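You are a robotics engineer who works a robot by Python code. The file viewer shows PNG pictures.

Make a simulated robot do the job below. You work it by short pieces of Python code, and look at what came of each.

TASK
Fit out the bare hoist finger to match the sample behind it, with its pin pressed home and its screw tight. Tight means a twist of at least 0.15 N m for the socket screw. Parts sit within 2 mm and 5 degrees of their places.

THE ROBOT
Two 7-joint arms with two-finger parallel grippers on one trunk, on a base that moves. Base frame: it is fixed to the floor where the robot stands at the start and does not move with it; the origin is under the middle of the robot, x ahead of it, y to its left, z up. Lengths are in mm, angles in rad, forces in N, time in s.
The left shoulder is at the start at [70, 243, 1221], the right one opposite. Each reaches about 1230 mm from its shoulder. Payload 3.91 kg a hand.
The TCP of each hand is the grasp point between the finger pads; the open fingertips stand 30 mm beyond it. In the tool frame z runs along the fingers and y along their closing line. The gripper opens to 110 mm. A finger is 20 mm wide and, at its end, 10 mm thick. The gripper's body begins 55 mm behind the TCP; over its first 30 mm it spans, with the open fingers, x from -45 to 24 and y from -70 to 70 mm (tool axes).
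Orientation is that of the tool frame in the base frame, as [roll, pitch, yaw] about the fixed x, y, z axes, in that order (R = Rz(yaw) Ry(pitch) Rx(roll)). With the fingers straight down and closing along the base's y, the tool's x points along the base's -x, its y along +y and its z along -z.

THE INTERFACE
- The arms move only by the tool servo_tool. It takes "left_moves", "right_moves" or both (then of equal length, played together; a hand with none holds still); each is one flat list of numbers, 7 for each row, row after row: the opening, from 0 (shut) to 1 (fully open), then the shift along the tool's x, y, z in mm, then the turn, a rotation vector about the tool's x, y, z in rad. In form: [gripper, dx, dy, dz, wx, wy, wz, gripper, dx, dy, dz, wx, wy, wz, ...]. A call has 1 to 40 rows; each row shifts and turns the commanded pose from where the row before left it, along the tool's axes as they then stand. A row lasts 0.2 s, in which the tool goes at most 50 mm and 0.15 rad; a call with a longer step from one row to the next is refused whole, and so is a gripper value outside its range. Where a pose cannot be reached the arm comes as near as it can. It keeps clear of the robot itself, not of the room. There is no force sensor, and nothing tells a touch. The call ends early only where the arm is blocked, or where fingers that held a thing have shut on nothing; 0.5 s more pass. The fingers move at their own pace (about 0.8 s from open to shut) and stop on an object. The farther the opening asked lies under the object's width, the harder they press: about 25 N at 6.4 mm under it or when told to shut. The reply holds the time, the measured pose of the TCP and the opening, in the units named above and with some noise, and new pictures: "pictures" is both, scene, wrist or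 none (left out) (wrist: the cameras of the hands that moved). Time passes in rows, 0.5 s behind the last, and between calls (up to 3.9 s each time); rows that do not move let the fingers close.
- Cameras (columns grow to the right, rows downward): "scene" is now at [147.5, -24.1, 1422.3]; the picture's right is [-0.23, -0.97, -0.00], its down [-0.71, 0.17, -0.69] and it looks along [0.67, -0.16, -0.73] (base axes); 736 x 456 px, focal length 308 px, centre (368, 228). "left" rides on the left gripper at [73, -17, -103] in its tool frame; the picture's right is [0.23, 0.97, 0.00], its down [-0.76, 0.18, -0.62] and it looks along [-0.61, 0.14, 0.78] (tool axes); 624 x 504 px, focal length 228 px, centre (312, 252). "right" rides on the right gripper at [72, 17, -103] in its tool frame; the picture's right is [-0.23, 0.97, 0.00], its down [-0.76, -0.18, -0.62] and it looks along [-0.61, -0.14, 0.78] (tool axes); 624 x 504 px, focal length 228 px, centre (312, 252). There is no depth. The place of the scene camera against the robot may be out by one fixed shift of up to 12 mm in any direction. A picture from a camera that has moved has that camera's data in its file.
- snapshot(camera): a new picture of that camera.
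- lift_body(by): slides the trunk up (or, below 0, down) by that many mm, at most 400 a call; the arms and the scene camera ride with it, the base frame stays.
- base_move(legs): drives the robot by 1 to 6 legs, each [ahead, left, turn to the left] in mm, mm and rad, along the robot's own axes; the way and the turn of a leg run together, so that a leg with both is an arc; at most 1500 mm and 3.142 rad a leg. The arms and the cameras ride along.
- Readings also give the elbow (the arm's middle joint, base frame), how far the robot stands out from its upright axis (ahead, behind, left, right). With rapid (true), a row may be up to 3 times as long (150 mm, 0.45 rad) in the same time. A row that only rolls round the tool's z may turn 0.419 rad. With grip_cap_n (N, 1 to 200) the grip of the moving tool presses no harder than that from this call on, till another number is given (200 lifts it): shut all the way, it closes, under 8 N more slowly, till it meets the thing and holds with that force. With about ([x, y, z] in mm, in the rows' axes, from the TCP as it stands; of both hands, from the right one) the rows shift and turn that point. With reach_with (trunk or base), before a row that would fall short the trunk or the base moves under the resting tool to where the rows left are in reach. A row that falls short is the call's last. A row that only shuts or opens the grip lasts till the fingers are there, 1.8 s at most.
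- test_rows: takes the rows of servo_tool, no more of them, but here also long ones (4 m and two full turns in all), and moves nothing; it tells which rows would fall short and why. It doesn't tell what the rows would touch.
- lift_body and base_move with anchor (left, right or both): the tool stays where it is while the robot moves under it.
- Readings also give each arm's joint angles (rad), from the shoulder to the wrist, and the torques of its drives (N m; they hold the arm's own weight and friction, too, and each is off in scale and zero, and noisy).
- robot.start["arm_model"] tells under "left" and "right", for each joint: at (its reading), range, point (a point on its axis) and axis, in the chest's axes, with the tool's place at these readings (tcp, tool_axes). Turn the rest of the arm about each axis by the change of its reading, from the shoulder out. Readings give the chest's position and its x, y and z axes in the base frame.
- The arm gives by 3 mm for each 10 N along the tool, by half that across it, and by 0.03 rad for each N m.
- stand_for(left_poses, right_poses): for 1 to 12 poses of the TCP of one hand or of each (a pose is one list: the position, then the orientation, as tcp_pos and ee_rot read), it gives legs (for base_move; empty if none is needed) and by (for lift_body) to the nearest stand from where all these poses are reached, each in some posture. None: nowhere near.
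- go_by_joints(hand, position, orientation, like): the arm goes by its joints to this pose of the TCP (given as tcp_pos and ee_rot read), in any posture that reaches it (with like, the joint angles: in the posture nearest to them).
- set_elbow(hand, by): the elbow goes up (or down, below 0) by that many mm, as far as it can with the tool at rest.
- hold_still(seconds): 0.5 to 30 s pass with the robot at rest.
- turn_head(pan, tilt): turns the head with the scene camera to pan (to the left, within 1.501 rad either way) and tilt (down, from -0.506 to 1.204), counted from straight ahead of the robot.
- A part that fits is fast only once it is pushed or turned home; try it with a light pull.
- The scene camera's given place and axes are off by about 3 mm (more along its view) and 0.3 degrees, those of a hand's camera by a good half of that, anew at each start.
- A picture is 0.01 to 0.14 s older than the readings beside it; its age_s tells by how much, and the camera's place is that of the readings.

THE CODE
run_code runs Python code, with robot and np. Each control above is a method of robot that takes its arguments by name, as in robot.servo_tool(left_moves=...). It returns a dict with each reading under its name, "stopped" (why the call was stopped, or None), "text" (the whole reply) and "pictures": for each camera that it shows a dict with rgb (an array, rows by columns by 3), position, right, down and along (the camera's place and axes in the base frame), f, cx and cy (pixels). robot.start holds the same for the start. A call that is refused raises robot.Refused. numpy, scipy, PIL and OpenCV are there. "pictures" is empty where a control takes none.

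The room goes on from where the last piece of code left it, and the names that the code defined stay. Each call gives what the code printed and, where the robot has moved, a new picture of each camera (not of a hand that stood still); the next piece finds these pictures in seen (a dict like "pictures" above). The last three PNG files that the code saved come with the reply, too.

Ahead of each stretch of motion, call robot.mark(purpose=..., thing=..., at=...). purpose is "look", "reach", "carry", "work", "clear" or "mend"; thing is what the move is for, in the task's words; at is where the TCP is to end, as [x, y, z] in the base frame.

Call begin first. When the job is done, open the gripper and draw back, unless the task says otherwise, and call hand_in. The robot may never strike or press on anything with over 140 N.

Request:
begin()

```text
The code runs in /workdir/runs/start0.
time_s: 0.0
left_tcp_pos: [739.4, 32.6, 1151.0]
left_ee_rot: [3.14, 0.001, -3.14]
left_opening: 110.1
left_joint angles: [1.688, 0.555, -1.48, 1.808, -1.443, 1.691, -1.876]
left_joint torques: [32.97, -1.45, 21.91, -1.21, 0.0, 0.04, 0.35]
left_elbow: [546.6, 494.1, 1283.1]
right_tcp_pos: [523.4, -522.7, 1135.6]
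right_ee_rot: [3.141, -0.001, -3.141]
right_opening: 109.9
right_joint angles: [0.089, 2.124, -0.185, 2.21, -1.155, 1.19, -2.66]
right_joint torques: [12.99, 38.1, 11.42, -5.26, -0.14, 0.3, -0.17]
right_elbow: [81.1, -705.8, 1503.0]
trunk travel left (down, up): [-666.0, 274.0]
robot x, y, heading: [1.2, 0.9, -0.002]
stands out: [794.0, 270.0, 572.0, 809.0]
chest position: [10.4, -3.6, 1220.5]
chest axes: [[1.0, 0.0, -0.0078], [0.0, 1.0, 0.0027], [0.0078, -0.0027, 1.0]]
head pan, tilt: [-0.23, 0.803]
at 0 s; pictures: scene, right, left
```

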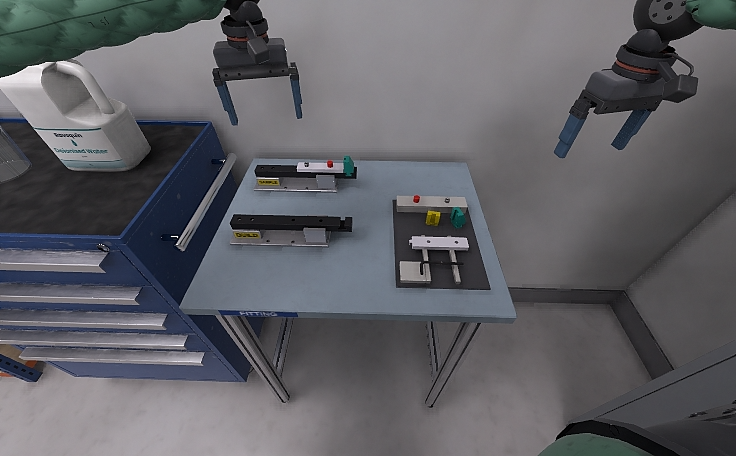

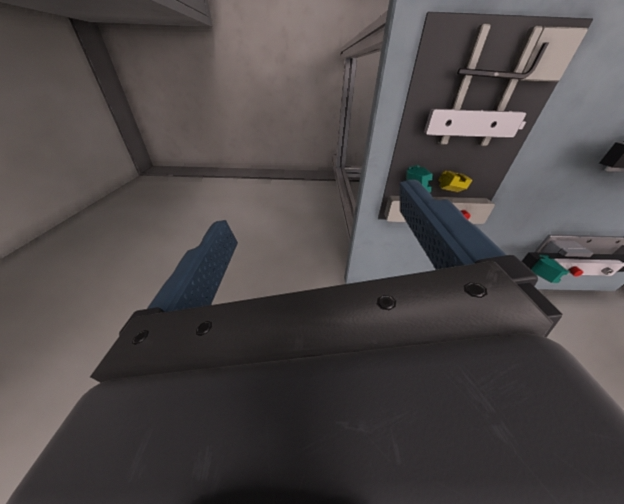

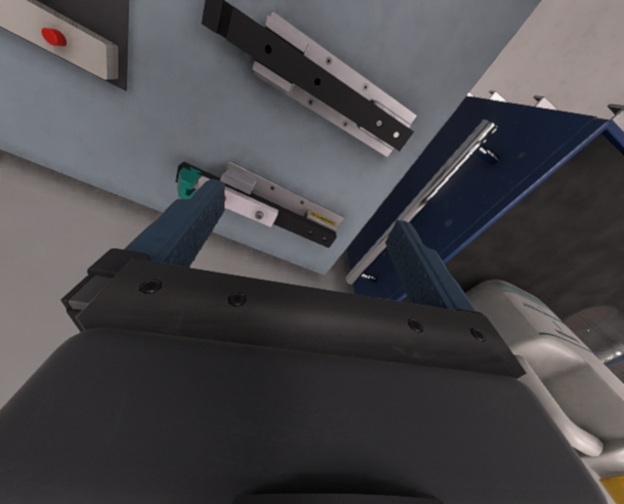

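```python
from PIL import Image
import cv2, json
S=robot.start
print(S.keys())
for k,v in S['pictures'].items():
    print(k,{a:b for a,b in v.items() if a!='rgb'})
print(S['arm_model'])
def crop(p,box,s,name):
    im=Image.fromarray(np.array(p['rgb'],dtype=np.uint8)).crop(box)
    im=im.resize((im.width*s,im.height*s),Image.BICUBIC); im.save(name)
P0=S['pictures']
crop(P0['scene'],(220,145,380,260),7,'a.png')
crop(P0['scene'],(380,185,500,295),8,'b.png')
crop(P0['right'],(380,0,624,300),4,'c.png')
```

```text
dict_keys(['stopped', 'text', 'time_s', 'left_tcp_pos', 'left_ee_rot', 'left_opening', 'left_joint angles', 'left_joint torques', 'left_elbow', 'right_tcp_pos', 'right_ee_rot', 'right_opening', 'right_joint angles', 'right_joint torques', 'right_elbow', 'trunk travel left (down, up)', 'robot x, y, heading', 'stands out', 'chest position', 'chest axes', 'head pan, tilt', 'pictures', 'arm_model'])
scene {'position': array([ 147.5,  -24.1, 1422.3]), 'right': array([-2.286e-01, -9.735e-01, -8.000e-04]), 'down': array([-0.7058,  0.1663, -0.6886]), 'along': array([ 0.6705, -0.1568, -0.7251]), 'f': 307.9, 'cx': 368.0, 'cy': 228.0, 'age_s': 0.074}
right {'position': array([ 452.2, -506.7, 1240.5]), 'right': array([0.2287, 0.9735, 0.0016]), 'down': array([ 0.7633, -0.1803,  0.6203]), 'along': array([ 0.6041, -0.1407, -0.7844]), 'f': 228.2, 'cx': 312.0, 'cy': 252.0, 'age_s': 0.074}
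left {'position': array([ 666.4,   14.4, 1255.2]), 'right': array([-0.2282,  0.9736,  0.0013]), 'down': array([0.761 , 0.1776, 0.624 ]), 'along': array([ 0.6072,  0.1433, -0.7814]), 'f': 228.2, 'cx': 312.0, 'cy': 252.0, 'age_s': 0.096}
{'left': {'at': [1.68791, 0.55554, -1.48021, 1.80851, -1.44356, 1.69105, -1.87571], 'range': [[-1.15192, 2.96706], [-0.40143, 2.56563], [-2.56563, 2.56563], [0.03491, 2.51327], [-2.86234, 2.86234], [-2.00713, 2.00713], [-3.00197, 3.00197]], 'point': [[60.5, 159.1, 0.8], [60.5, 245.8, 0.6], [197.3, 331.4, 17.5], [535.3, 499.7, 62.9], [617.7, 360.2, 88.6], [718.5, 39.0, 132.1], [719.3, 38.8, 77.1]], 'axis': [[0.0, -1.0, 0.0027], [-0.1246, 0.0027, 0.9922], [-0.843, -0.5277, -0.1045], [0.1714, -0.0795, -0.982], [-0.297, 0.9462, -0.1284], [0.9535, 0.301, 0.0129], [-0.0148, 0.0042, 0.9999]], 'slides': [False, False, False, False, False, False, False], 'tcp': [721.3, 38.2, -57.8], 'tool_axes': [[-0.9999, -0.0009, -0.0148], [-0.0009, 1.0, -0.0042], [0.0148, -0.0042, -0.9999]]}, 'right': {'at': [0.08971, 2.12354, -0.18588, 2.20959, -1.15593, 1.18979, -2.65988], 'range': [[-1.15192, 2.96706], [-0.40143, 2.56563], [-2.56563, 2.56563], [0.03491, 2.51327], [-2.86234, 2.86234], [-2.00713, 2.00713], [-3.00197, 3.00197]], 'point': [[60.5, -152.6, 1.6], [60.5, -239.2, 1.9], [52.2, -377.1, 87.0], [69.7, -702.3, 283.4], [222.5, -661.4, 240.0], [503.5, -515.9, 117.3], [504.4, -516.1, 62.3]], 'axis': [[0.0, -1.0, 0.0027], [-0.9952, -0.0002, -0.0974], [-0.0512, -0.8497, 0.5248], [0.1024, 0.5182, 0.8491], [0.8281, 0.4286, -0.3615], [-0.4631, 0.8862, -0.0103], [0.0147, -0.0039, -0.9999]], 'slides': [False, False, False, False, False, False, False], 'tcp': [506.3, -516.6, -72.7], 'tool_axes': [[-0.9999, 0.0001, -0.0147], [0.0001, 1.0, -0.0039], [0.0147, -0.0039, -0.9999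]]}}
at 0 s; pictures: a.png, b.png, c.png
```

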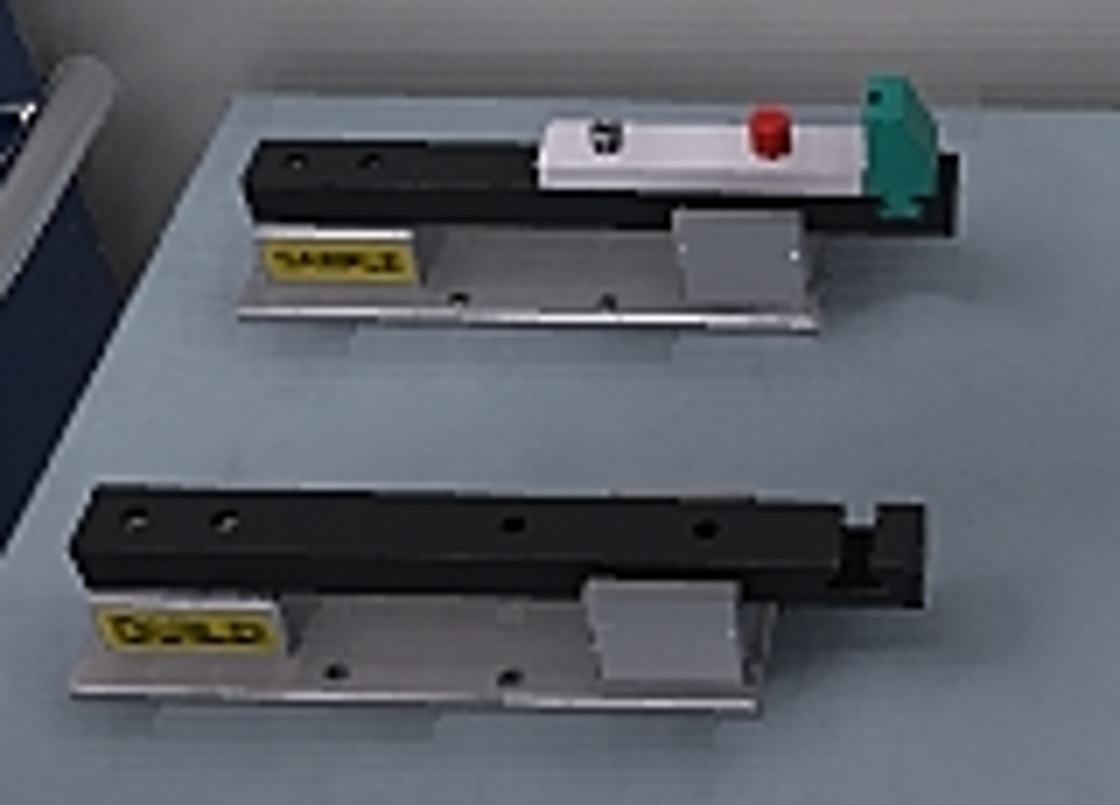

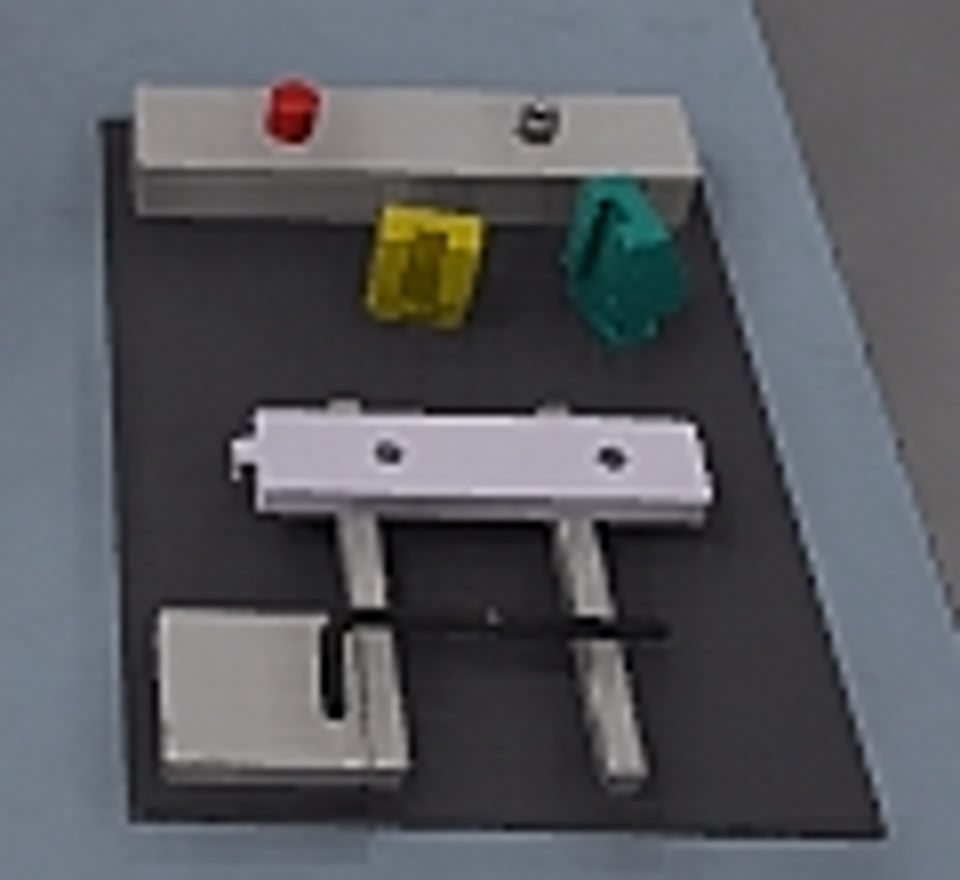

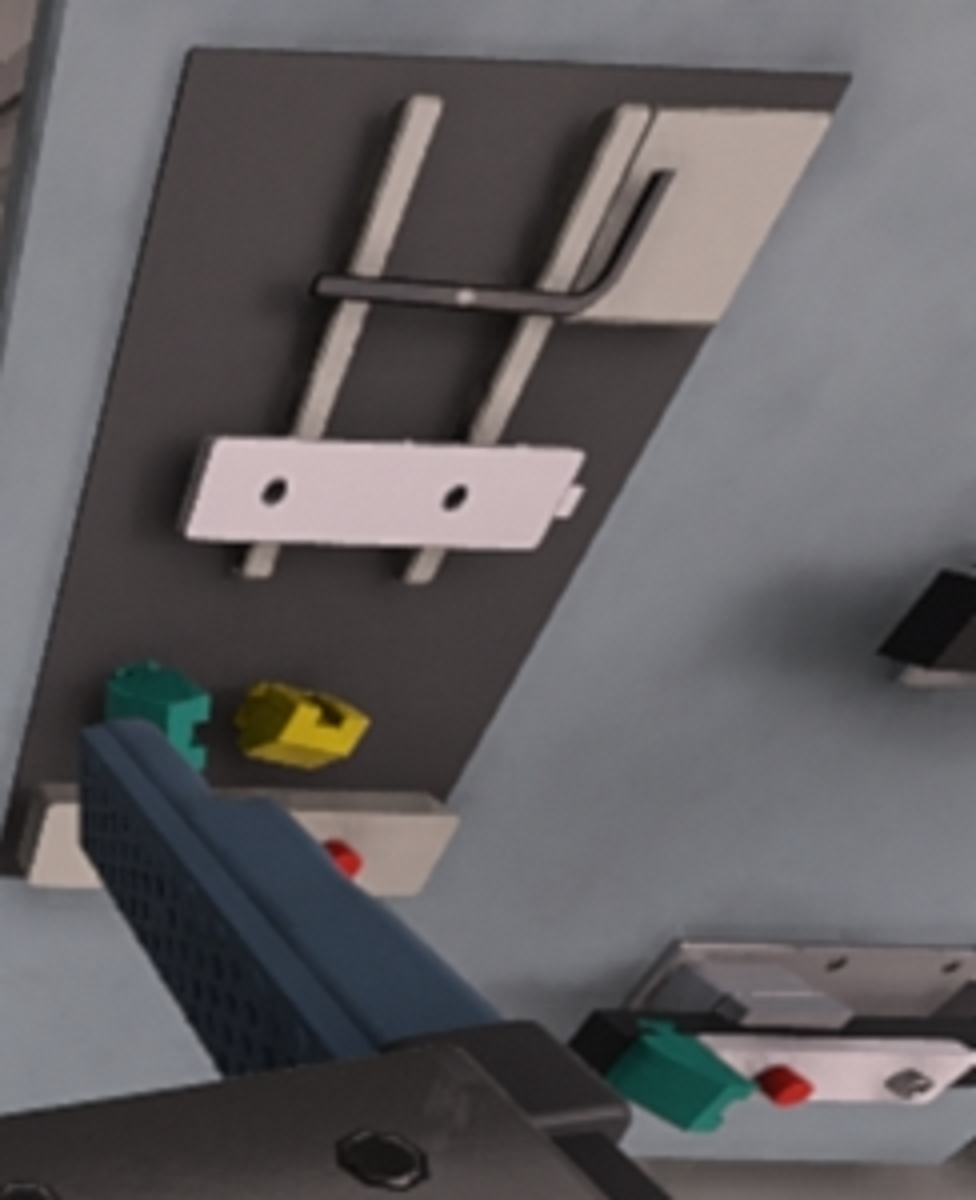

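```python
crop(P0['left'],(160,140,360,270),6,'a.png')
crop(P0['left'],(190,0,430,170),5,'b.png')
crop(P0['right'],(510,220,624,300),10,'c.png')
```

```text
at 0 s; pictures: a.png, b.png, c.png
```

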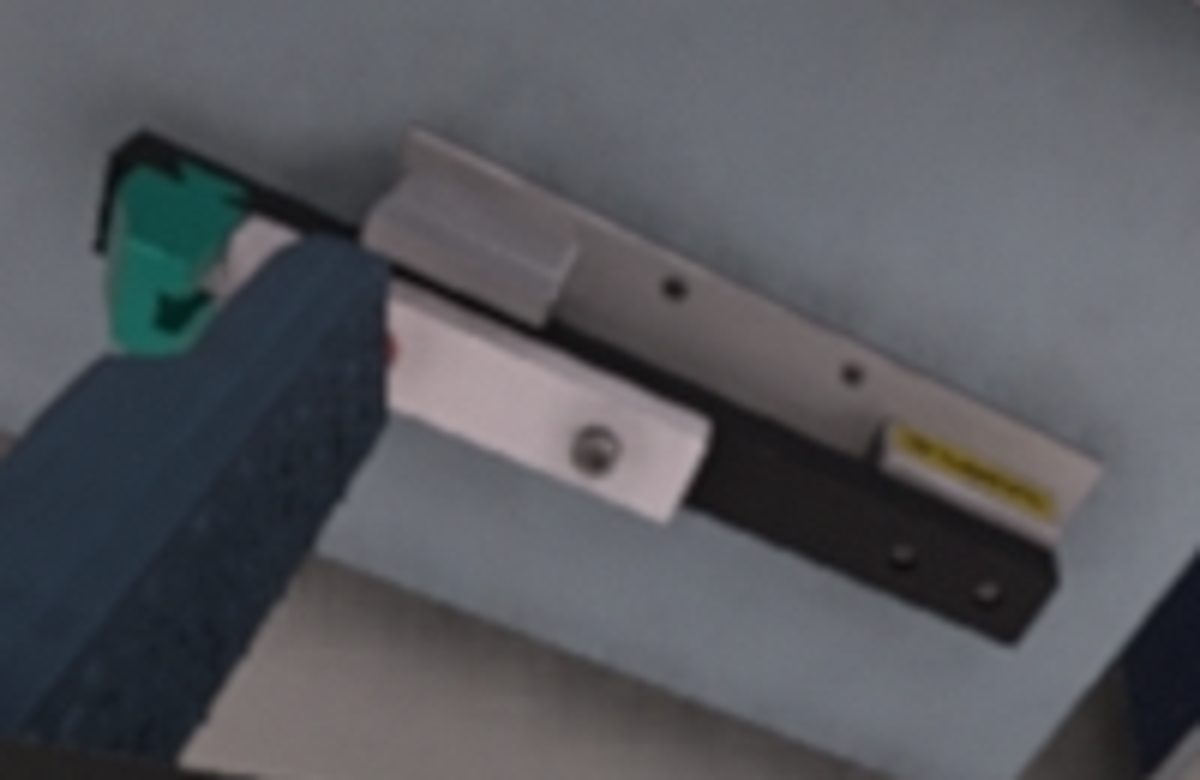

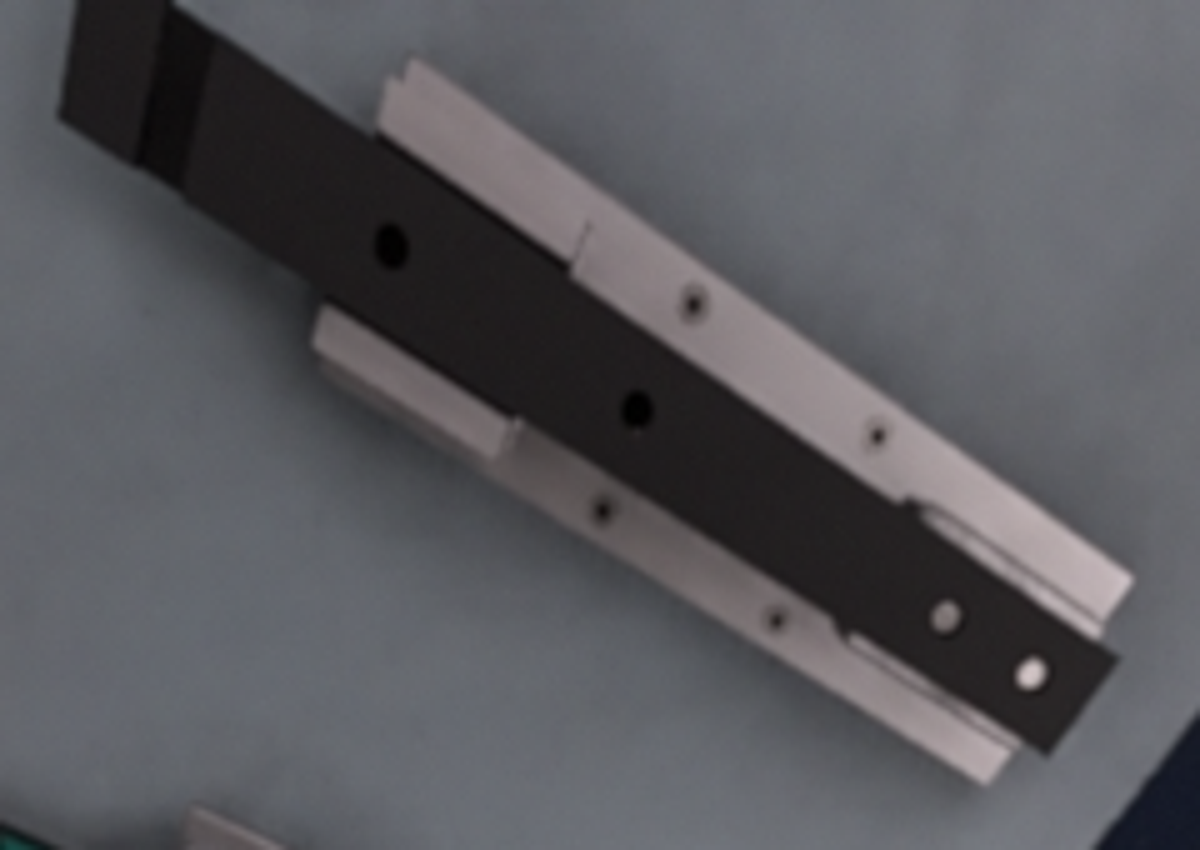

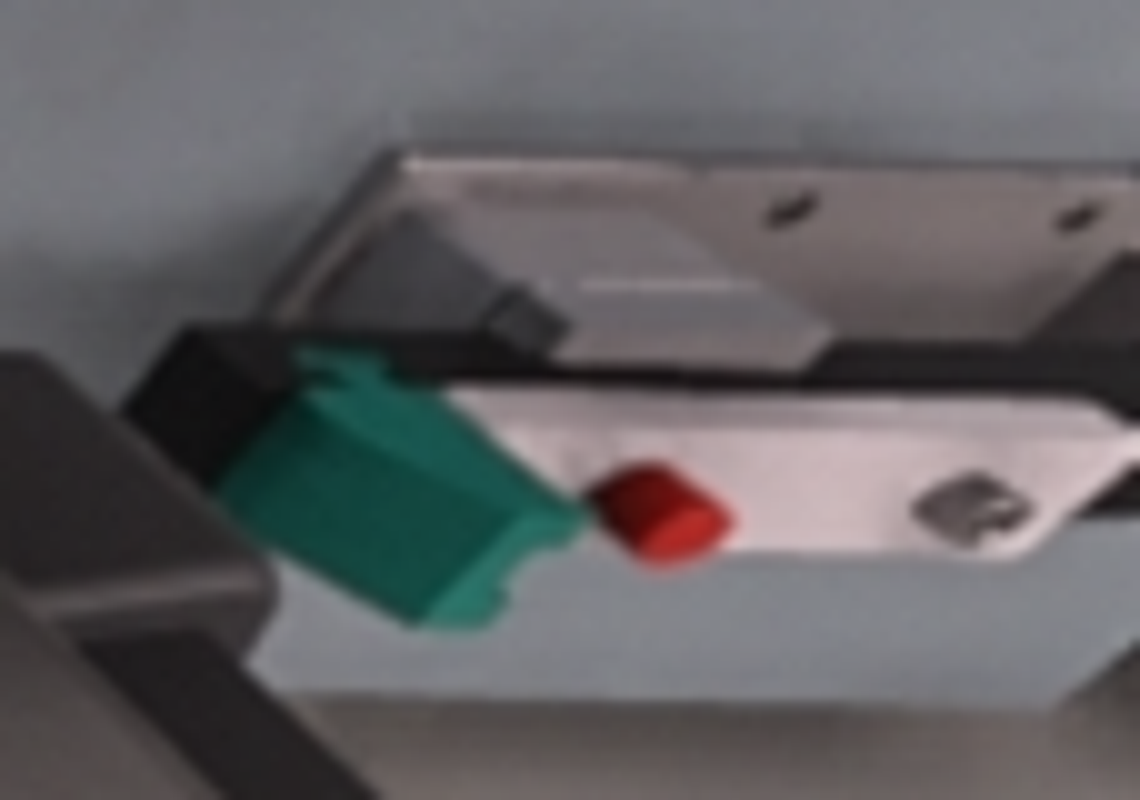

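```python
from scipy.spatial.transform import Rotation as Rot
from scipy.optimize import least_squares
np.set_printoptions(precision=2,suppress=True,linewidth=160)
def ray(p,u,v):
    d=np.array(p['along'])+np.array(p['right'])*(u-p['cx'])/p['f']+np.array(p['down'])*(v-p['cy'])/p['f']
    return np.array(p['position'],float),d/np.linalg.norm(d)
def tri(*obs):
    A=np.zeros((3,3));b=np.zeros(3);rs=[]
    for p,u,v in obs:
        o,d=ray(p,u,v);M=np.eye(3)-np.outer(d,d);A+=M;b+=M@o;rs.append((o,M))
    x=np.linalg.solve(A,b)
    return x,[round(float(np.linalg.norm(M@(x-o))),2) for o,M in rs]
def onz(p,u,v,z):
    o,d=ray(p,u,v);return o+d*(z-o[2])/d[2]
def proj(p,X):
    X=np.asarray(X,float)-np.array(p['position'])
    z=X@np.array(p['along'])
    return np.stack([p['cx']+p['f']*(X@np.array(p['right']))/z,p['cy']+p['f']*(X@np.array(p['down']))/z],-1)
sc,L0,R0=P0['scene'],P0['left'],P0['right']
print('pin hole',tri((sc,220+706/7,145+528/7),(L0,190+392/5,246/5)))
print('screw hole',tri((sc,220+513/7,145+524/7),(L0,190+637/5,410/5)))
print('h1',tri((sc,220+225/7,145+520/7),(L0,190+945/5,617/5)))
print('h2',tri((sc,220+134/7,145+519/7),(L0,190+1031/5,674/5)))
print('sample screw',tri((sc,220+606/7,145+130/7),(L0,160+597/6,140+455/6),(R0,510+99.5,220+51.5)))
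print('sample pin',tri((sc,220+770/7,145+118/7),(R0,510+68.5,220+53.5)))
print('plate h1',tri((sc,380+389/8,185+452/8),(R0,380+455/4,497/4)))
print('plate h2',tri((sc,380+612/8,185+457/8),(R0,380+274/4,491/4)))
print('key dot',tri((sc,380+492/8,185+617/8),(R0,380+466/4,296/4)))
print('pin',tri((sc,380+293/8,185+97/8),(R0,380+346/4,862/4),(L0,51,36)))
print('mat c1',tri((sc,380+885/8,185+838/8),(R0,380+192/4,48/4)))
print('mat c2',tri((sc,380+131/8,185+822/8),(R0,380+851/4,74/4)))
r=robot.snapshot(camera='scene');print(r['text'])
```

```text
pin hole (array([659.82, -34.11, 920.92]), [1.66, 1.66])
screw hole (array([675.53,  26.3 , 921.3 ]), [2.79, 2.79])
h1 (array([699.53, 116.9 , 919.54]), [4.79, 4.79])
h2 (array([707.14, 145.83, 918.66]), [5.38, 5.38])
sample screw (array([869.82, -24.9 , 929.34]), [6.72, 3.56, 3.83])
sample pin (array([860.38, -85.3 , 932.92]), [4.63, 4.63])
plate h1 (array([ 570.21, -269.59,  879.76]), [3.61, 3.61])
plate h2 (array([ 553.53, -331.95,  880.07]), [3.54, 3.54])
key dot (array([ 510.89, -277.81,  875.32]), [3.23, 3.23])
pin (array([ 707.43, -287.25,  893.21]), [6.07, 4.48, 2.34])
mat c1 (array([ 432.19, -359.99,  856.55]), [2.39, 2.39])
mat c2 (array([ 483.13, -166.54,  854.65]), [2.9, 2.9])
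taken
at 0 s; pictures: none, as the robot has not moved
```

```python
import time
def snap(cam,n=6,verbose=False):
    ps=[robot.snapshot(camera=cam) for i in range(n)]
    if verbose: print(ps[0].keys())
    ps=[p['pictures'][cam] for p in ps]
    q=dict(ps[0]); q['rgb']=np.mean([np.array(p['rgb'],float) for p in ps],0)
    for k in ['position','right','down','along']:
        a=np.array([p[k] for p in ps]); q[k]=a.mean(0)
        if verbose: print(cam,k,a.std(0)*(1 if k=='position' else 1000))
    q['cam']=cam
    return q
t=time.time()
sc=snap('scene',8,True);L0=snap('left',8,True);R0=snap('right',8,True)
print(time.time()-t)
from PIL import ImageDraw
def crop(p,box,s,name,gamma=1.0,pts=None,lines=None,grid=True):
    a=np.clip(np.array(p['rgb'],float)/255,0,1)**gamma*255
    x0,y0,x1,y1=box
    im=Image.fromarray(a.astype(np.uint8)).crop(box)
    im=im.resize((im.width*s,im.height*s),Image.BICUBIC)
    d=ImageDraw.Draw(im)
    if grid:
        st=10 if s>=5 else 20 if s>=3 else 50
        for x in range((x0//st+1)*st,x1,st):
            d.line([((x-x0)*s,0),((x-x0)*s,8)],fill='yellow');d.text(((x-x0)*s+2,8),str(x),fill='yellow')
        for y in range((y0//st+1)*st,y1,st):
            d.line([(0,(y-y0)*s),(8,(y-y0)*s)],fill='yellow');d.text((10,(y-y0)*s-5),str(y),fill='yellow')
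    if pts is not None:
        for X in pts:
            u,v=(proj(p,X)-[x0,y0])*s
            d.ellipse([u-2,v-2,u+2,v+2],fill='magenta')
    if lines is not None:
        for Ln in lines:
            uv=(proj(p,np.array(Ln))-[x0,y0])*s
            d.line([tuple(w) for w in uv],fill='magenta')
    if name: im.save(name)
    return im
crop(sc,(320,148,370,240),12,'a.png',0.6)
crop(sc,(405,188,475,235),16,'b.png',0.7)
crop(R0,(395,155,485,230),13,'c.png',0.7)
```

```text
dict_keys(['stopped', 'text', 'taken', 'pictures'])
scene position [0. 0. 0.]
scene right [0. 0. 0.]
scene down [0. 0. 0.]
scene along [0. 0. 0.]
dict_keys(['stopped', 'text', 'taken', 'pictures'])
left position [0. 0. 0.]
left right [0. 0. 0.]
left down [0. 0. 0.]
left along [0. 0. 0.]
dict_keys(['stopped', 'text', 'taken', 'pictures'])
right position [0. 0. 0.]
right right [0. 0. 0.]
right down [0. 0. 0.]
right along [0. 0. 0.]
10.429691791534424
at 0 s; pictures: a.png, b.png, c.png
```

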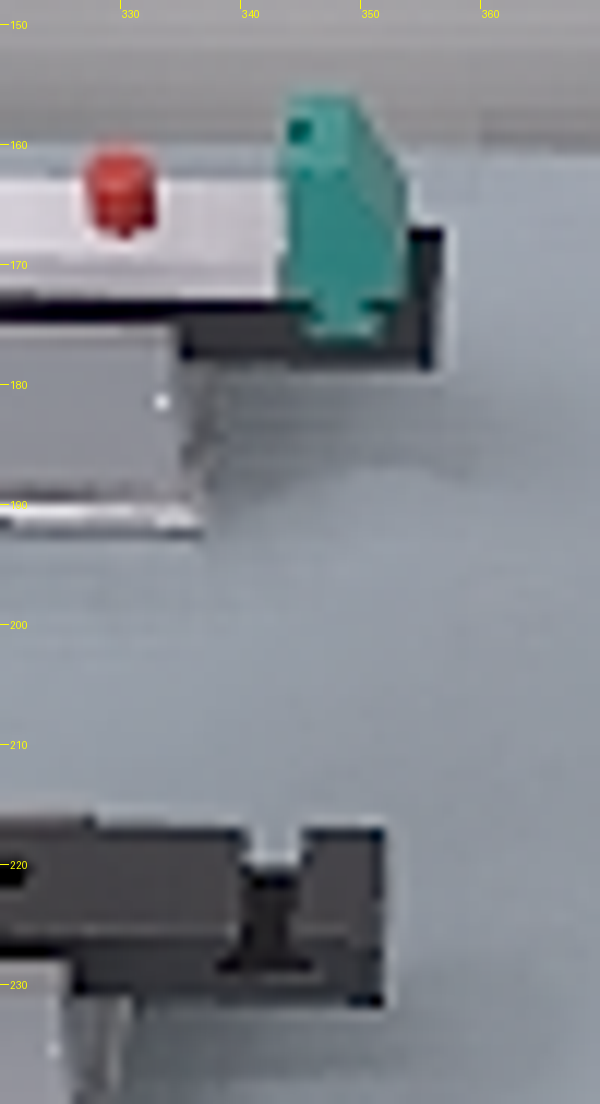

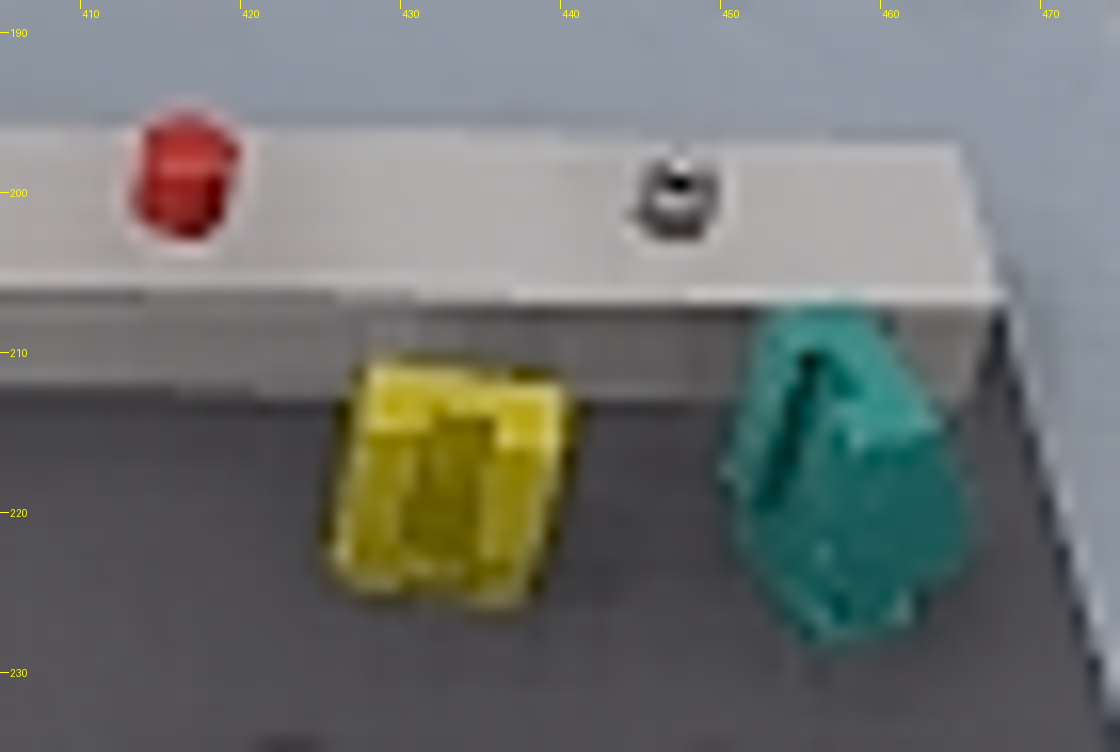

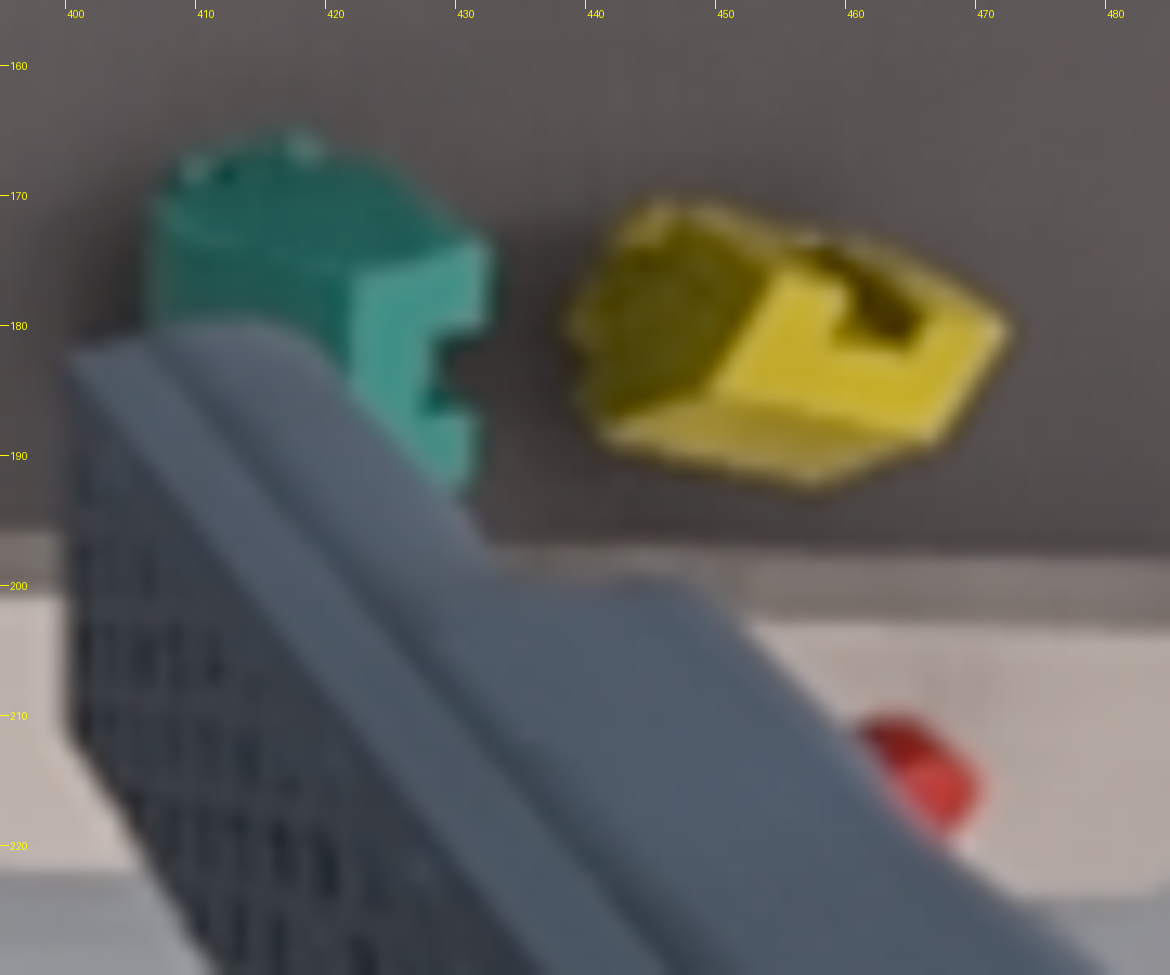

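```python
obs={
'pinhole':[('s',220+706/7,145+528/7),('l',190+392/5,246/5)],
'screwhole':[('s',220+513/7,145+524/7),('l',190+637/5,410/5)],
'h1':[('s',220+225/7,145+520/7),('l',190+945/5,617/5)],
'h2':[('s',220+134/7,145+519/7),('l',190+1031/5,674/5)],
'fend_far':[('s',352,217),('l',190+58/5,118/5)],
'sscrew':[('s',220+606/7,145+130/7),('l',160+597/6,140+455/6),('r',510+99.5,220+51.5)],
'spin':[('s',220+770/7,145+118/7),('r',510+68.5,220+53.5)],
'sb1':[('s',220+608/7,145+301/7),('l',160+675/6,140+288/6),('r',510+79.2,220+21)],
'sb2':[('s',220+458/7,145+299/7),('l',160+853/6,140+374/6),('r',510+107.9,220+21.5)],
'bb1':[('s',220+510/7,145+677/7),('l',190+693/5,303/5)],
'bb2':[('s',220+335/7,145+672/7),('l',190+877/5,435/5)],
'ph1':[('s',380+389/8,185+452/8),('r',380+455/4,497/4)],
'ph2':[('s',380+612/8,185+457/8),('r',380+274/4,491/4)],
'pin':[('s',416.8,197),('r',466.8,216),('l',52,36)],
'mat1':[('s',380+885/8,185+838/8),('r',380+192/4,48/4)],
'mat2':[('s',380+131/8,185+822/8),('r',380+851/4,74/4)],
'g1':[('s',458.2,216),('r',432.6,173.5)],
'g2':[('s',463.5,214.8),('r',422.2,175.8)],
'g3':[('s',453,207.6),('r',430.8,192.6)],
'y1':[('s',427.8,214.8),('r',472.5,180.2)],
'y2':[('s',440,216),('r',455,175.3)],
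'y3':[('s',440.3,212.3),('r',449.6,185.2)],
'y4':[('s',428,210.7),('r',467,189.3)],
}
def adj(p,x):
    q=dict(p);Rr=Rot.from_rotvec(x[3:6]).as_matrix()
    q['position']=np.array(p['position'])+x[:3]
    for k in ['right','down','along']: q[k]=Rr@np.array(p[k])
    return q
names=list(obs)
def f(x):
    C={'s':adj(sc,x[:6]),'l':adj(L0,x[6:12]),'r':adj(R0,x[12:18])}
    r=[x[:3]/8,x[3:6]/0.004,x[6:9]/1.5,x[9:12]/0.0025,x[12:15]/1.5,x[15:18]/0.0025]
    for i,n in enumerate(names):
        for c,u,v in obs[n]: r.append((proj(C[c],x[18+3*i:21+3*i])-[u,v])/0.4)
    return np.concatenate(r)
C={'s':sc,'l':L0,'r':R0}
x0=np.r_[np.zeros(18),np.concatenate([tri(*[(C[c],u,v) for c,u,v in obs[n]])[0] for n in names])]
s=least_squares(f,x0,x_scale='jac');print(s.cost,s.x[:18].reshape(3,6)*[1,1,1,1000,1000,1000])
X={n:s.x[18+3*i:21+3*i] for i,n in enumerate(names)}
scx=s.x[:6]
d=X['h2']-X['pinhole'];th=-np.arctan2(d[0],d[1]);print(th)
RT=Rot.from_euler('z',th).as_matrix()
for n in names: print(n,X[n],RT.T@(X[n]-X['pinhole']))
```

```text
8.071481697107055 [[  0.55  -5.07 -10.77  -0.66   2.    -0.16]
 [  0.02   0.25   1.38  -0.54  -0.24   0.05]
 [ -0.04  -0.07  -1.    -0.77   0.58  -0.24]]
-0.25946888195985085
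pinhole [659.89 -37.85 908.1 ] [0. 0. 0.]
screwhole [676.3   23.95 908.12] [-0.   63.93  0.03]
h1 [700.88 116.13 907.17] [  0.11 159.34  -0.93]
h2 [708.53 145.35 906.79] [  0.   189.54  -1.31]
fend_far [ 655.55 -110.84  907.5 ] [ 14.52 -71.66  -0.6 ]
sscrew [869.89 -26.73 924.15] [200.11  64.62  16.05]
spin [854.01 -89.82 930.38] [200.95  -0.42  22.28]
sb1 [846.49 -16.72 859.61] [174.93  68.3  -48.49]
sb2 [862.01  41.74 859.31] [174.93 128.78 -48.79]
bb1 [652.09  34.28 861.19] [-26.05  67.72 -46.91]
bb2 [667.69  92.17 861.43] [-25.83 127.67 -46.67]
ph1 [ 567.26 -270.96  876.52] [ -29.73 -249.07  -31.58]
ph2 [ 550.95 -332.84  875.98] [ -29.61 -313.06  -32.12]
pin [ 706.   -289.22  889.18] [ 109.06 -231.13  -18.92]
mat1 [ 429.84 -360.43  852.53] [-139.59 -370.8   -55.57]
mat2 [ 480.37 -168.72  852.88] [-139.94 -172.55  -55.21]
g1 [ 609.79 -358.3   898.89] [  33.79 -322.58   -9.2 ]
g2 [ 610.45 -372.81  898.2 ] [  38.15 -336.43   -9.9 ]
g3 [ 640.59 -358.45  898.89] [  63.6  -314.82   -9.21]
y1 [ 638.49 -293.4   890.88] [  44.88 -252.49  -17.22]
y2 [ 625.02 -320.58  890.85] [  38.83 -282.21  -17.25]
y3 [ 639.45 -326.63  890.31] [  54.33 -284.36  -17.79]
y4 [ 652.32 -299.1   890.87] [  59.71 -254.45  -17.23]
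at 0 s; pictures: none, as the robot has not moved
```

```python
O=np.array([659.9,-37.85,0]);th=-0.2595;RT=Rot.from_euler('z',th).as_matrix()
def T(a,b,z): return O+RT@np.array([a,b,z],float)
def iT(X): return (np.asarray(X,float)-O)@RT
def Rdown(psi): return np.array([[np.cos(psi),np.sin(psi),0],[np.sin(psi),-np.cos(psi),0],[0,0,-1]]).T
def meas(r,h): return np.array(r[h+'_tcp_pos'],float),Rot.from_euler('xyz',r[h+'_ee_rot']).as_matrix()
cmd={h:[*meas(S,h),110.0] for h in ('left','right')}
last=S; LOG=[]
def mkrows(h,poses):
    p,R,g=cmd[h];rows=[]
    for (p2,R2,g2) in poses:
        rows.append([float(np.clip(g2/110,0,1)),*(R.T@(p2-p)),*Rot.from_matrix(R.T@R2).as_rotvec()]);p,R=p2,R2
    return np.array(rows)
def path(h,wps,v=30,w=0.11,n=None,blend=0,ease=True,start=None):
    # wps: list of (p,R,g); smooth path sampled in rows
    W=[tuple(start or cmd[h])]
    for p,R,g in wps:
        W.append((W[-1][0] if p is None else np.array(p,float),W[-1][1] if R is None else R,W[-1][2] if g is None else g))
    L=[max(np.linalg.norm(b[0]-a[0])/v,Rot.from_matrix(a[1].T@b[1]).magnitude()/w,1e-3) for a,b in zip(W,W[1:])]
    cs=np.r_[0,np.cumsum(L)]
    def at(s):
        s=min(max(s,0),cs[-1]);i=min(np.searchsorted(cs,s,side='right')-1,len(L)-1);t=(s-cs[i])/L[i];a,b=W[i],W[i+1]
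        return a[0]+t*(b[0]-a[0]),a[1]@Rot.from_rotvec(t*Rot.from_matrix(a[1].T@b[1]).as_rotvec()).as_matrix(),a[2]+t*(b[2]-a[2])
    if n is None: n=int(np.ceil(cs[-1]))+(2 if ease and cs[-1]>2 else 0)
    wt=np.ones(n)
    if ease and n>=5: wt[0]=wt[-1]=0.33;wt[1]=wt[-2]=0.7
    ss=np.cumsum(wt)/wt.sum()*cs[-1];out=[]
    for s_ in ss:
        p,R,g=at(s_)
        if blend:
            b=min(blend,s_,cs[-1]-s_);p=np.mean([at(s_+e)[0] for e in np.linspace(-b,b,9)],0)
        out.append((p,R,g))
    return out
def rep(r,hs=('right',)):
    for h in hs:
        p,R=meas(r,h)
        print(h,'t',r['time_s'],'T',iT(p),'err(T)',RT.T@(p-cmd[h][0]),'rot mrad',1000*RT.T@Rot.from_matrix(R@cmd[h][1].T).as_rotvec(),'open',r[h+'_opening'])
        print('   q',np.array(r[h+'_joint angles']),'tau',np.array(r[h+'_joint torques']),'elbow',r[h+'_elbow'],'chest',r['chest position'])
    if r['stopped']: print('STOPPED',r['stopped'])
def play(right=None,left=None,quiet=False,**kw):
    global last
    n=len(right or left)
    for i in range(0,n,40):
        a={};hs=[]
        for h,ps in (('right',right),('left',left)):
            if ps: a[h+'_moves']=[float(x) for x in mkrows(h,ps[i:i+40]).ravel()];hs.append(h)
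        r=robot.servo_tool(**a,**kw)
        for h,ps in (('right',right),('left',left)):
            if ps: cmd[h]=list(ps[i:i+40][-1])
        last=r;LOG.append((r,{h:list(cmd[h]) for h in cmd}))
        if r['stopped']: break
    if not quiet or r['stopped']: rep(r,hs)
    return r
def test(right=None,left=None):
    a={h+'_moves':[float(x) for x in mkrows(h,ps).ravel()] for h,ps in (('right',right),('left',left)) if ps}
    r=robot.test_rows(**a);print(r['text']);return r
V={'R0':R0,'L0':L0,'S0':sc}
for k in V: V[k]['rd']=S;V[k]['cmd']={h:list(cmd[h]) for h in cmd}
def view(name,cam='right',n=4):
    p=snap(cam,n);p['rd']=last;p['cmd']={h:list(cmd[h]) for h in cmd};V[name]=p;return p
ps=path('right',[([600,-400,1040],Rdown(1.95),65)])
test(right=ps)
robot.mark(purpose='reach',thing='green tip',at=[625,-369,903])
r=play(right=ps);print(r['text'])
p=view('R1');crop(p,(0,0,624,340),2,'a.png',0.8)
```

```text
every row is in reach
right t 3.2 T [  34.16 -365.21 1039.9 ] err(T) [-0.88  0.18 -0.1 ] rot mrad [ 1.75 -0.68 -0.  ] open 65.9
   q [-0.46  2.32  0.16  2.19 -1.19  0.89 -1.22] tau [25.81 26.15  9.74 -6.17  0.17  0.41 -0.18] elbow [269.4, -634.1, 1538.3] chest [10.2, -1.9, 1219.9]
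time_s: 3.2
left_tcp_pos: [739.1, 32.2, 1151.5]
left_ee_rot: [3.138, -0.001, -3.142]
left_opening: 110.1
left_joint angles: [1.689, 0.555, -1.48, 1.812, -1.442, 1.693, -1.873]
left_joint torques: [33.38, -0.8, 21.26, -1.06, -0.03, 0.0, 0.22]
left_elbow: [546.8, 495.8, 1285.1]
right_tcp_pos: [599.2, -399.6, 1039.9]
right_ee_rot: [3.14, -0.001, 1.95]
right_opening: 65.9
right_joint angles: [-0.461, 2.316, 0.162, 2.194, -1.187, 0.89, -1.218]
right_joint torques: [25.81, 26.15, 9.74, -6.17, 0.17, 0.41, -0.18]
right_elbow: [269.4, -634.1, 1538.3]
right joints allow a turn about the tool's z of: [4.363, -1.745]
trunk travel left (down, up): [-666.0, 274.0]
robot x, y, heading: [1.2, 0.9, -0.002]
stands out: [794.0, 270.0, 572.0, 739.0]
chest position: [10.2, -1.9, 1219.9]
chest axes: [[1.0, 0.0, -0.009], [0.0, 1.0, 0.0023], [0.009, -0.0023, 1.0]]
head pan, tilt: [-0.23, 0.803]
at 3 s; pictures: scene, right, a.png
```

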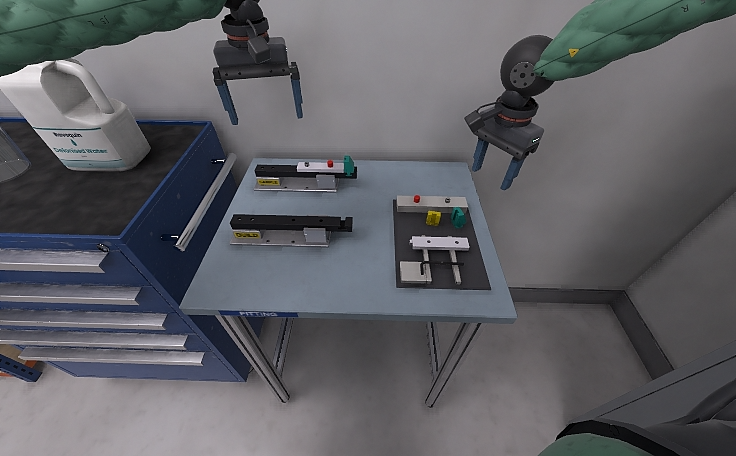

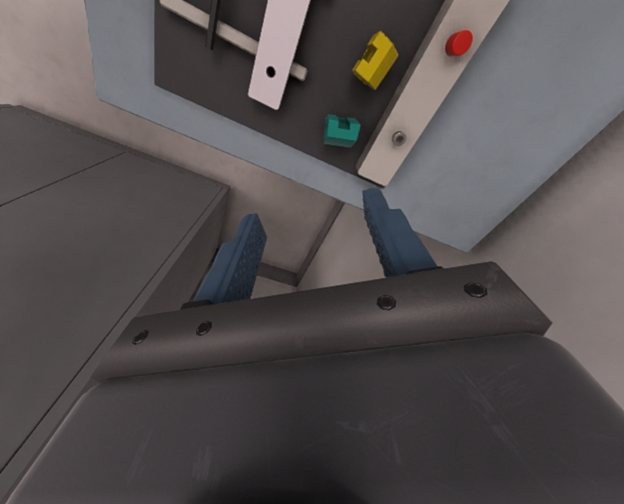

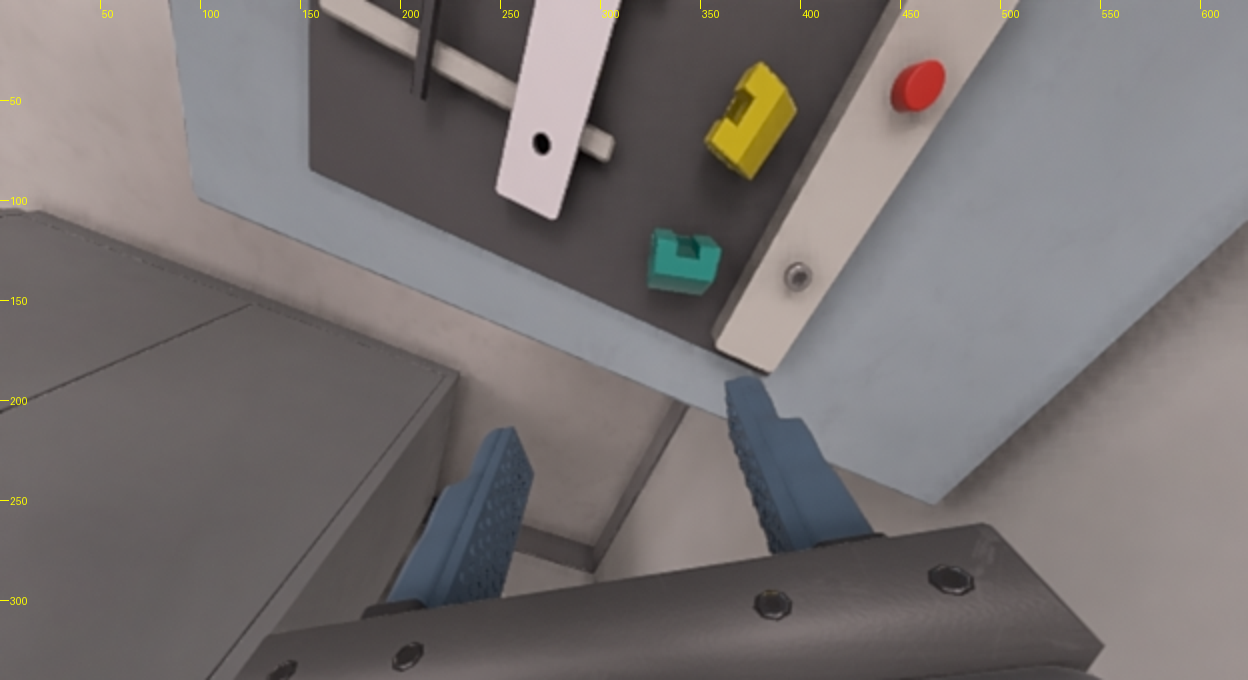

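```python
def ortho(p,z,abox,s,name=None,gamma=0.8,pts=None,lines=None):
    # top view in table coords: picture right = -b, picture up = +a
    a0,a1,b0,b1=abox
    bb=b1-(np.arange(int((b1-b0)*s))+.5)/s;aa=a1-(np.arange(int((a1-a0)*s))+.5)/s
    B,A=np.meshgrid(bb,aa)
    W=np.stack([A,B,np.full_like(A,z)],-1)@RT.T+O
    uv=(proj(p,W)-0.5).astype(np.float32)
    im=cv2.remap(np.array(p['rgb'],np.float32),uv[...,0],uv[...,1],cv2.INTER_CUBIC)
    im=Image.fromarray((np.clip(im/255,0,1)**gamma*255).astype(np.uint8));d=ImageDraw.Draw(im)
    st=5 if s>=8 else 10 if s>=4 else 20
    for b in range(int(np.ceil(b0/st))*st,int(b1),st): d.line([((b1-b)*s,0),((b1-b)*s,8)],fill='yellow');d.text(((b1-b)*s+2,8),str(b),fill='yellow')
    for a in range(int(np.ceil(a0/st))*st,int(a1),st): d.line([(0,(a1-a)*s),(8,(a1-a)*s)],fill='yellow');d.text((10,(a1-a)*s-5),str(a),fill='yellow')
    for Ln in (lines or []): d.line([((b1-w[1])*s,(a1-w[0])*s) for w in Ln],fill='magenta')
    if name: im.save(name)
    return im
def cat(ims,name,vert=False):
    if vert: W=max(i.width for i in ims);H=sum(i.height for i in ims)
    else: W=sum(i.width for i in ims);H=max(i.height for i in ims)
    o=Image.new('RGB',(W,H));k=0
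    for i in ims:
        o.paste(i,(0,k) if vert else (k,0));k+=i.height if vert else i.width
    o.save(name)
cat([ortho(V[k],899,(20,80,-355,-300),11) for k in ('R0','R1')],'a.png')
crop(V['R1'],(315,100,420,165),11,'b.png',0.8)
for k in ('R0','R1'):
    p=V[k];t,R=meas(p['rd'],'right')
    print(k,R.T@(p['position']-t),[np.round(R.T@p[j],4).tolist() for j in ('right','down','along')])
```

```text
R0 [  71.3    16.1  -104.82] [[-0.2293, 0.9734, -0.0013], [-0.7626, -0.1804, -0.6212], [-0.6048, -0.1415, 0.7837]]
R1 [  70.84   17.7  -103.6 ] [[-0.2279, 0.9737, 0.0022], [-0.7617, -0.1768, -0.6234], [-0.6066, -0.1439, 0.7819]]
at 3 s; pictures: a.png, b.png
```

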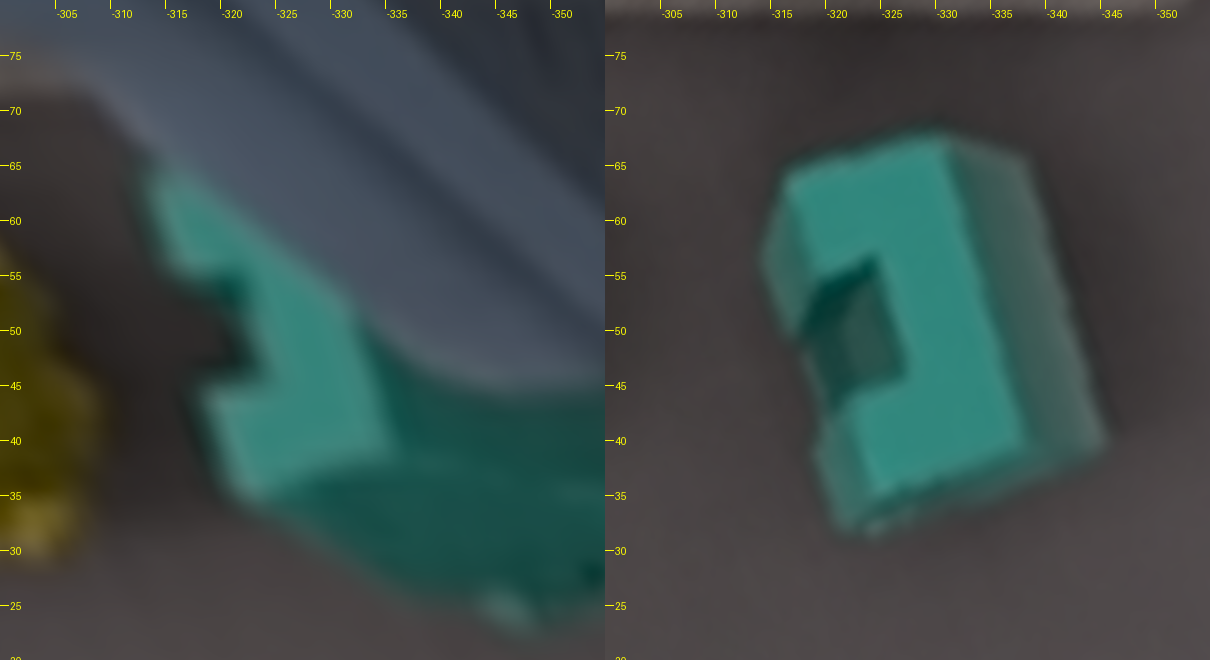

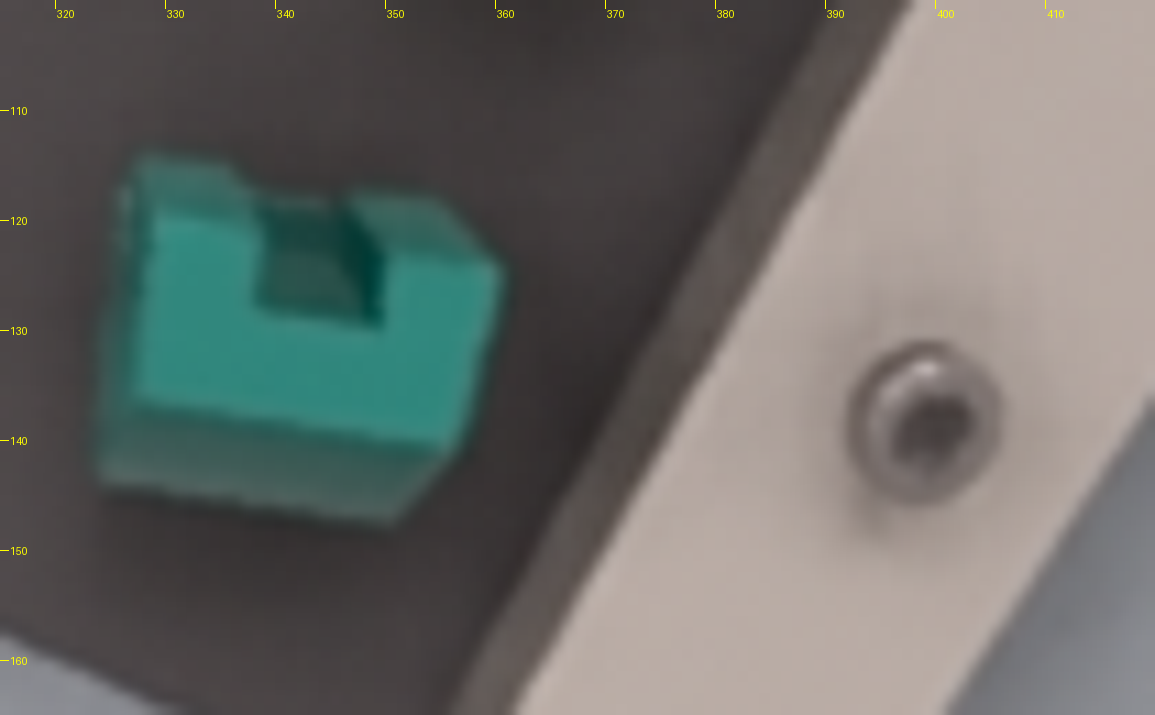

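```python
print(T(52.3,-330.5,945))
r=play(right=path('right',[(T(52.3,-330.5,945),Rdown(np.pi/2),46)],v=25))
p=view('R2');crop(p,(260,80,440,240),6,'a.png',0.8)
view('L0b','left',1)
for k,h in (('R0','right'),('R1','right'),('R2','right'),('L0','left'),('L0b','left')):
    p=V[k];t,R,_=p['cmd'][h]
    print(k,p['position'],R.T@(p['position']-t),[np.round(R.T@p[j],4).tolist() for j in ('right','down','along')])
```

```text
[ 625.64 -370.7   945.  ]
right t 5.7 T [  51.65 -328.6   949.3 ] err(T) [-0.65  1.9   4.3 ] rot mrad [-0.67  2.51  0.2 ] open 46.8
   q [-0.73  2.32  0.3   2.15 -1.35  0.82 -0.69] tau [29.85 21.55 10.58 -2.24 -0.27  0.12 -0.01] elbow [349.1, -628.9, 1480.2] chest [11.6, -1.9, 1220.5]
R0 [ 452.2 -506.7 1240.5] [  71.3    16.1  -104.82] [[-0.2293, 0.9734, -0.0013], [-0.7626, -0.1804, -0.6212], [-0.6048, -0.1415, 0.7837]]
R1 [ 589.3 -327.4 1143.6] [  71.4    16.94 -103.6 ] [[-0.2279, 0.9737, 0.0009], [-0.7623, -0.1778, -0.6224], [-0.6059, -0.1426, 0.7827]]
R2 [ 642.7 -297.8 1052.4] [  72.9    17.06 -107.4 ] [[-0.227, 0.9739, 0.0022], [-0.7617, -0.1761, -0.6236], [-0.6068, -0.1432, 0.7818]]
L0 [ 666.4   14.4 1255.2] [  72.92  -17.92 -104.3 ] [[0.2266, 0.974, 0.0], [-0.7619, 0.1774, -0.623], [-0.6066, 0.1411, 0.7822]]
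L0b [ 666.4   14.4 1255.4] [  72.92  -17.92 -104.5 ] [[0.2266, 0.974, -0.0013], [-0.7625, 0.1767, -0.6224], [-0.6058, 0.142, 0.7827]]
at 6 s; pictures: scene, right, a.png
```

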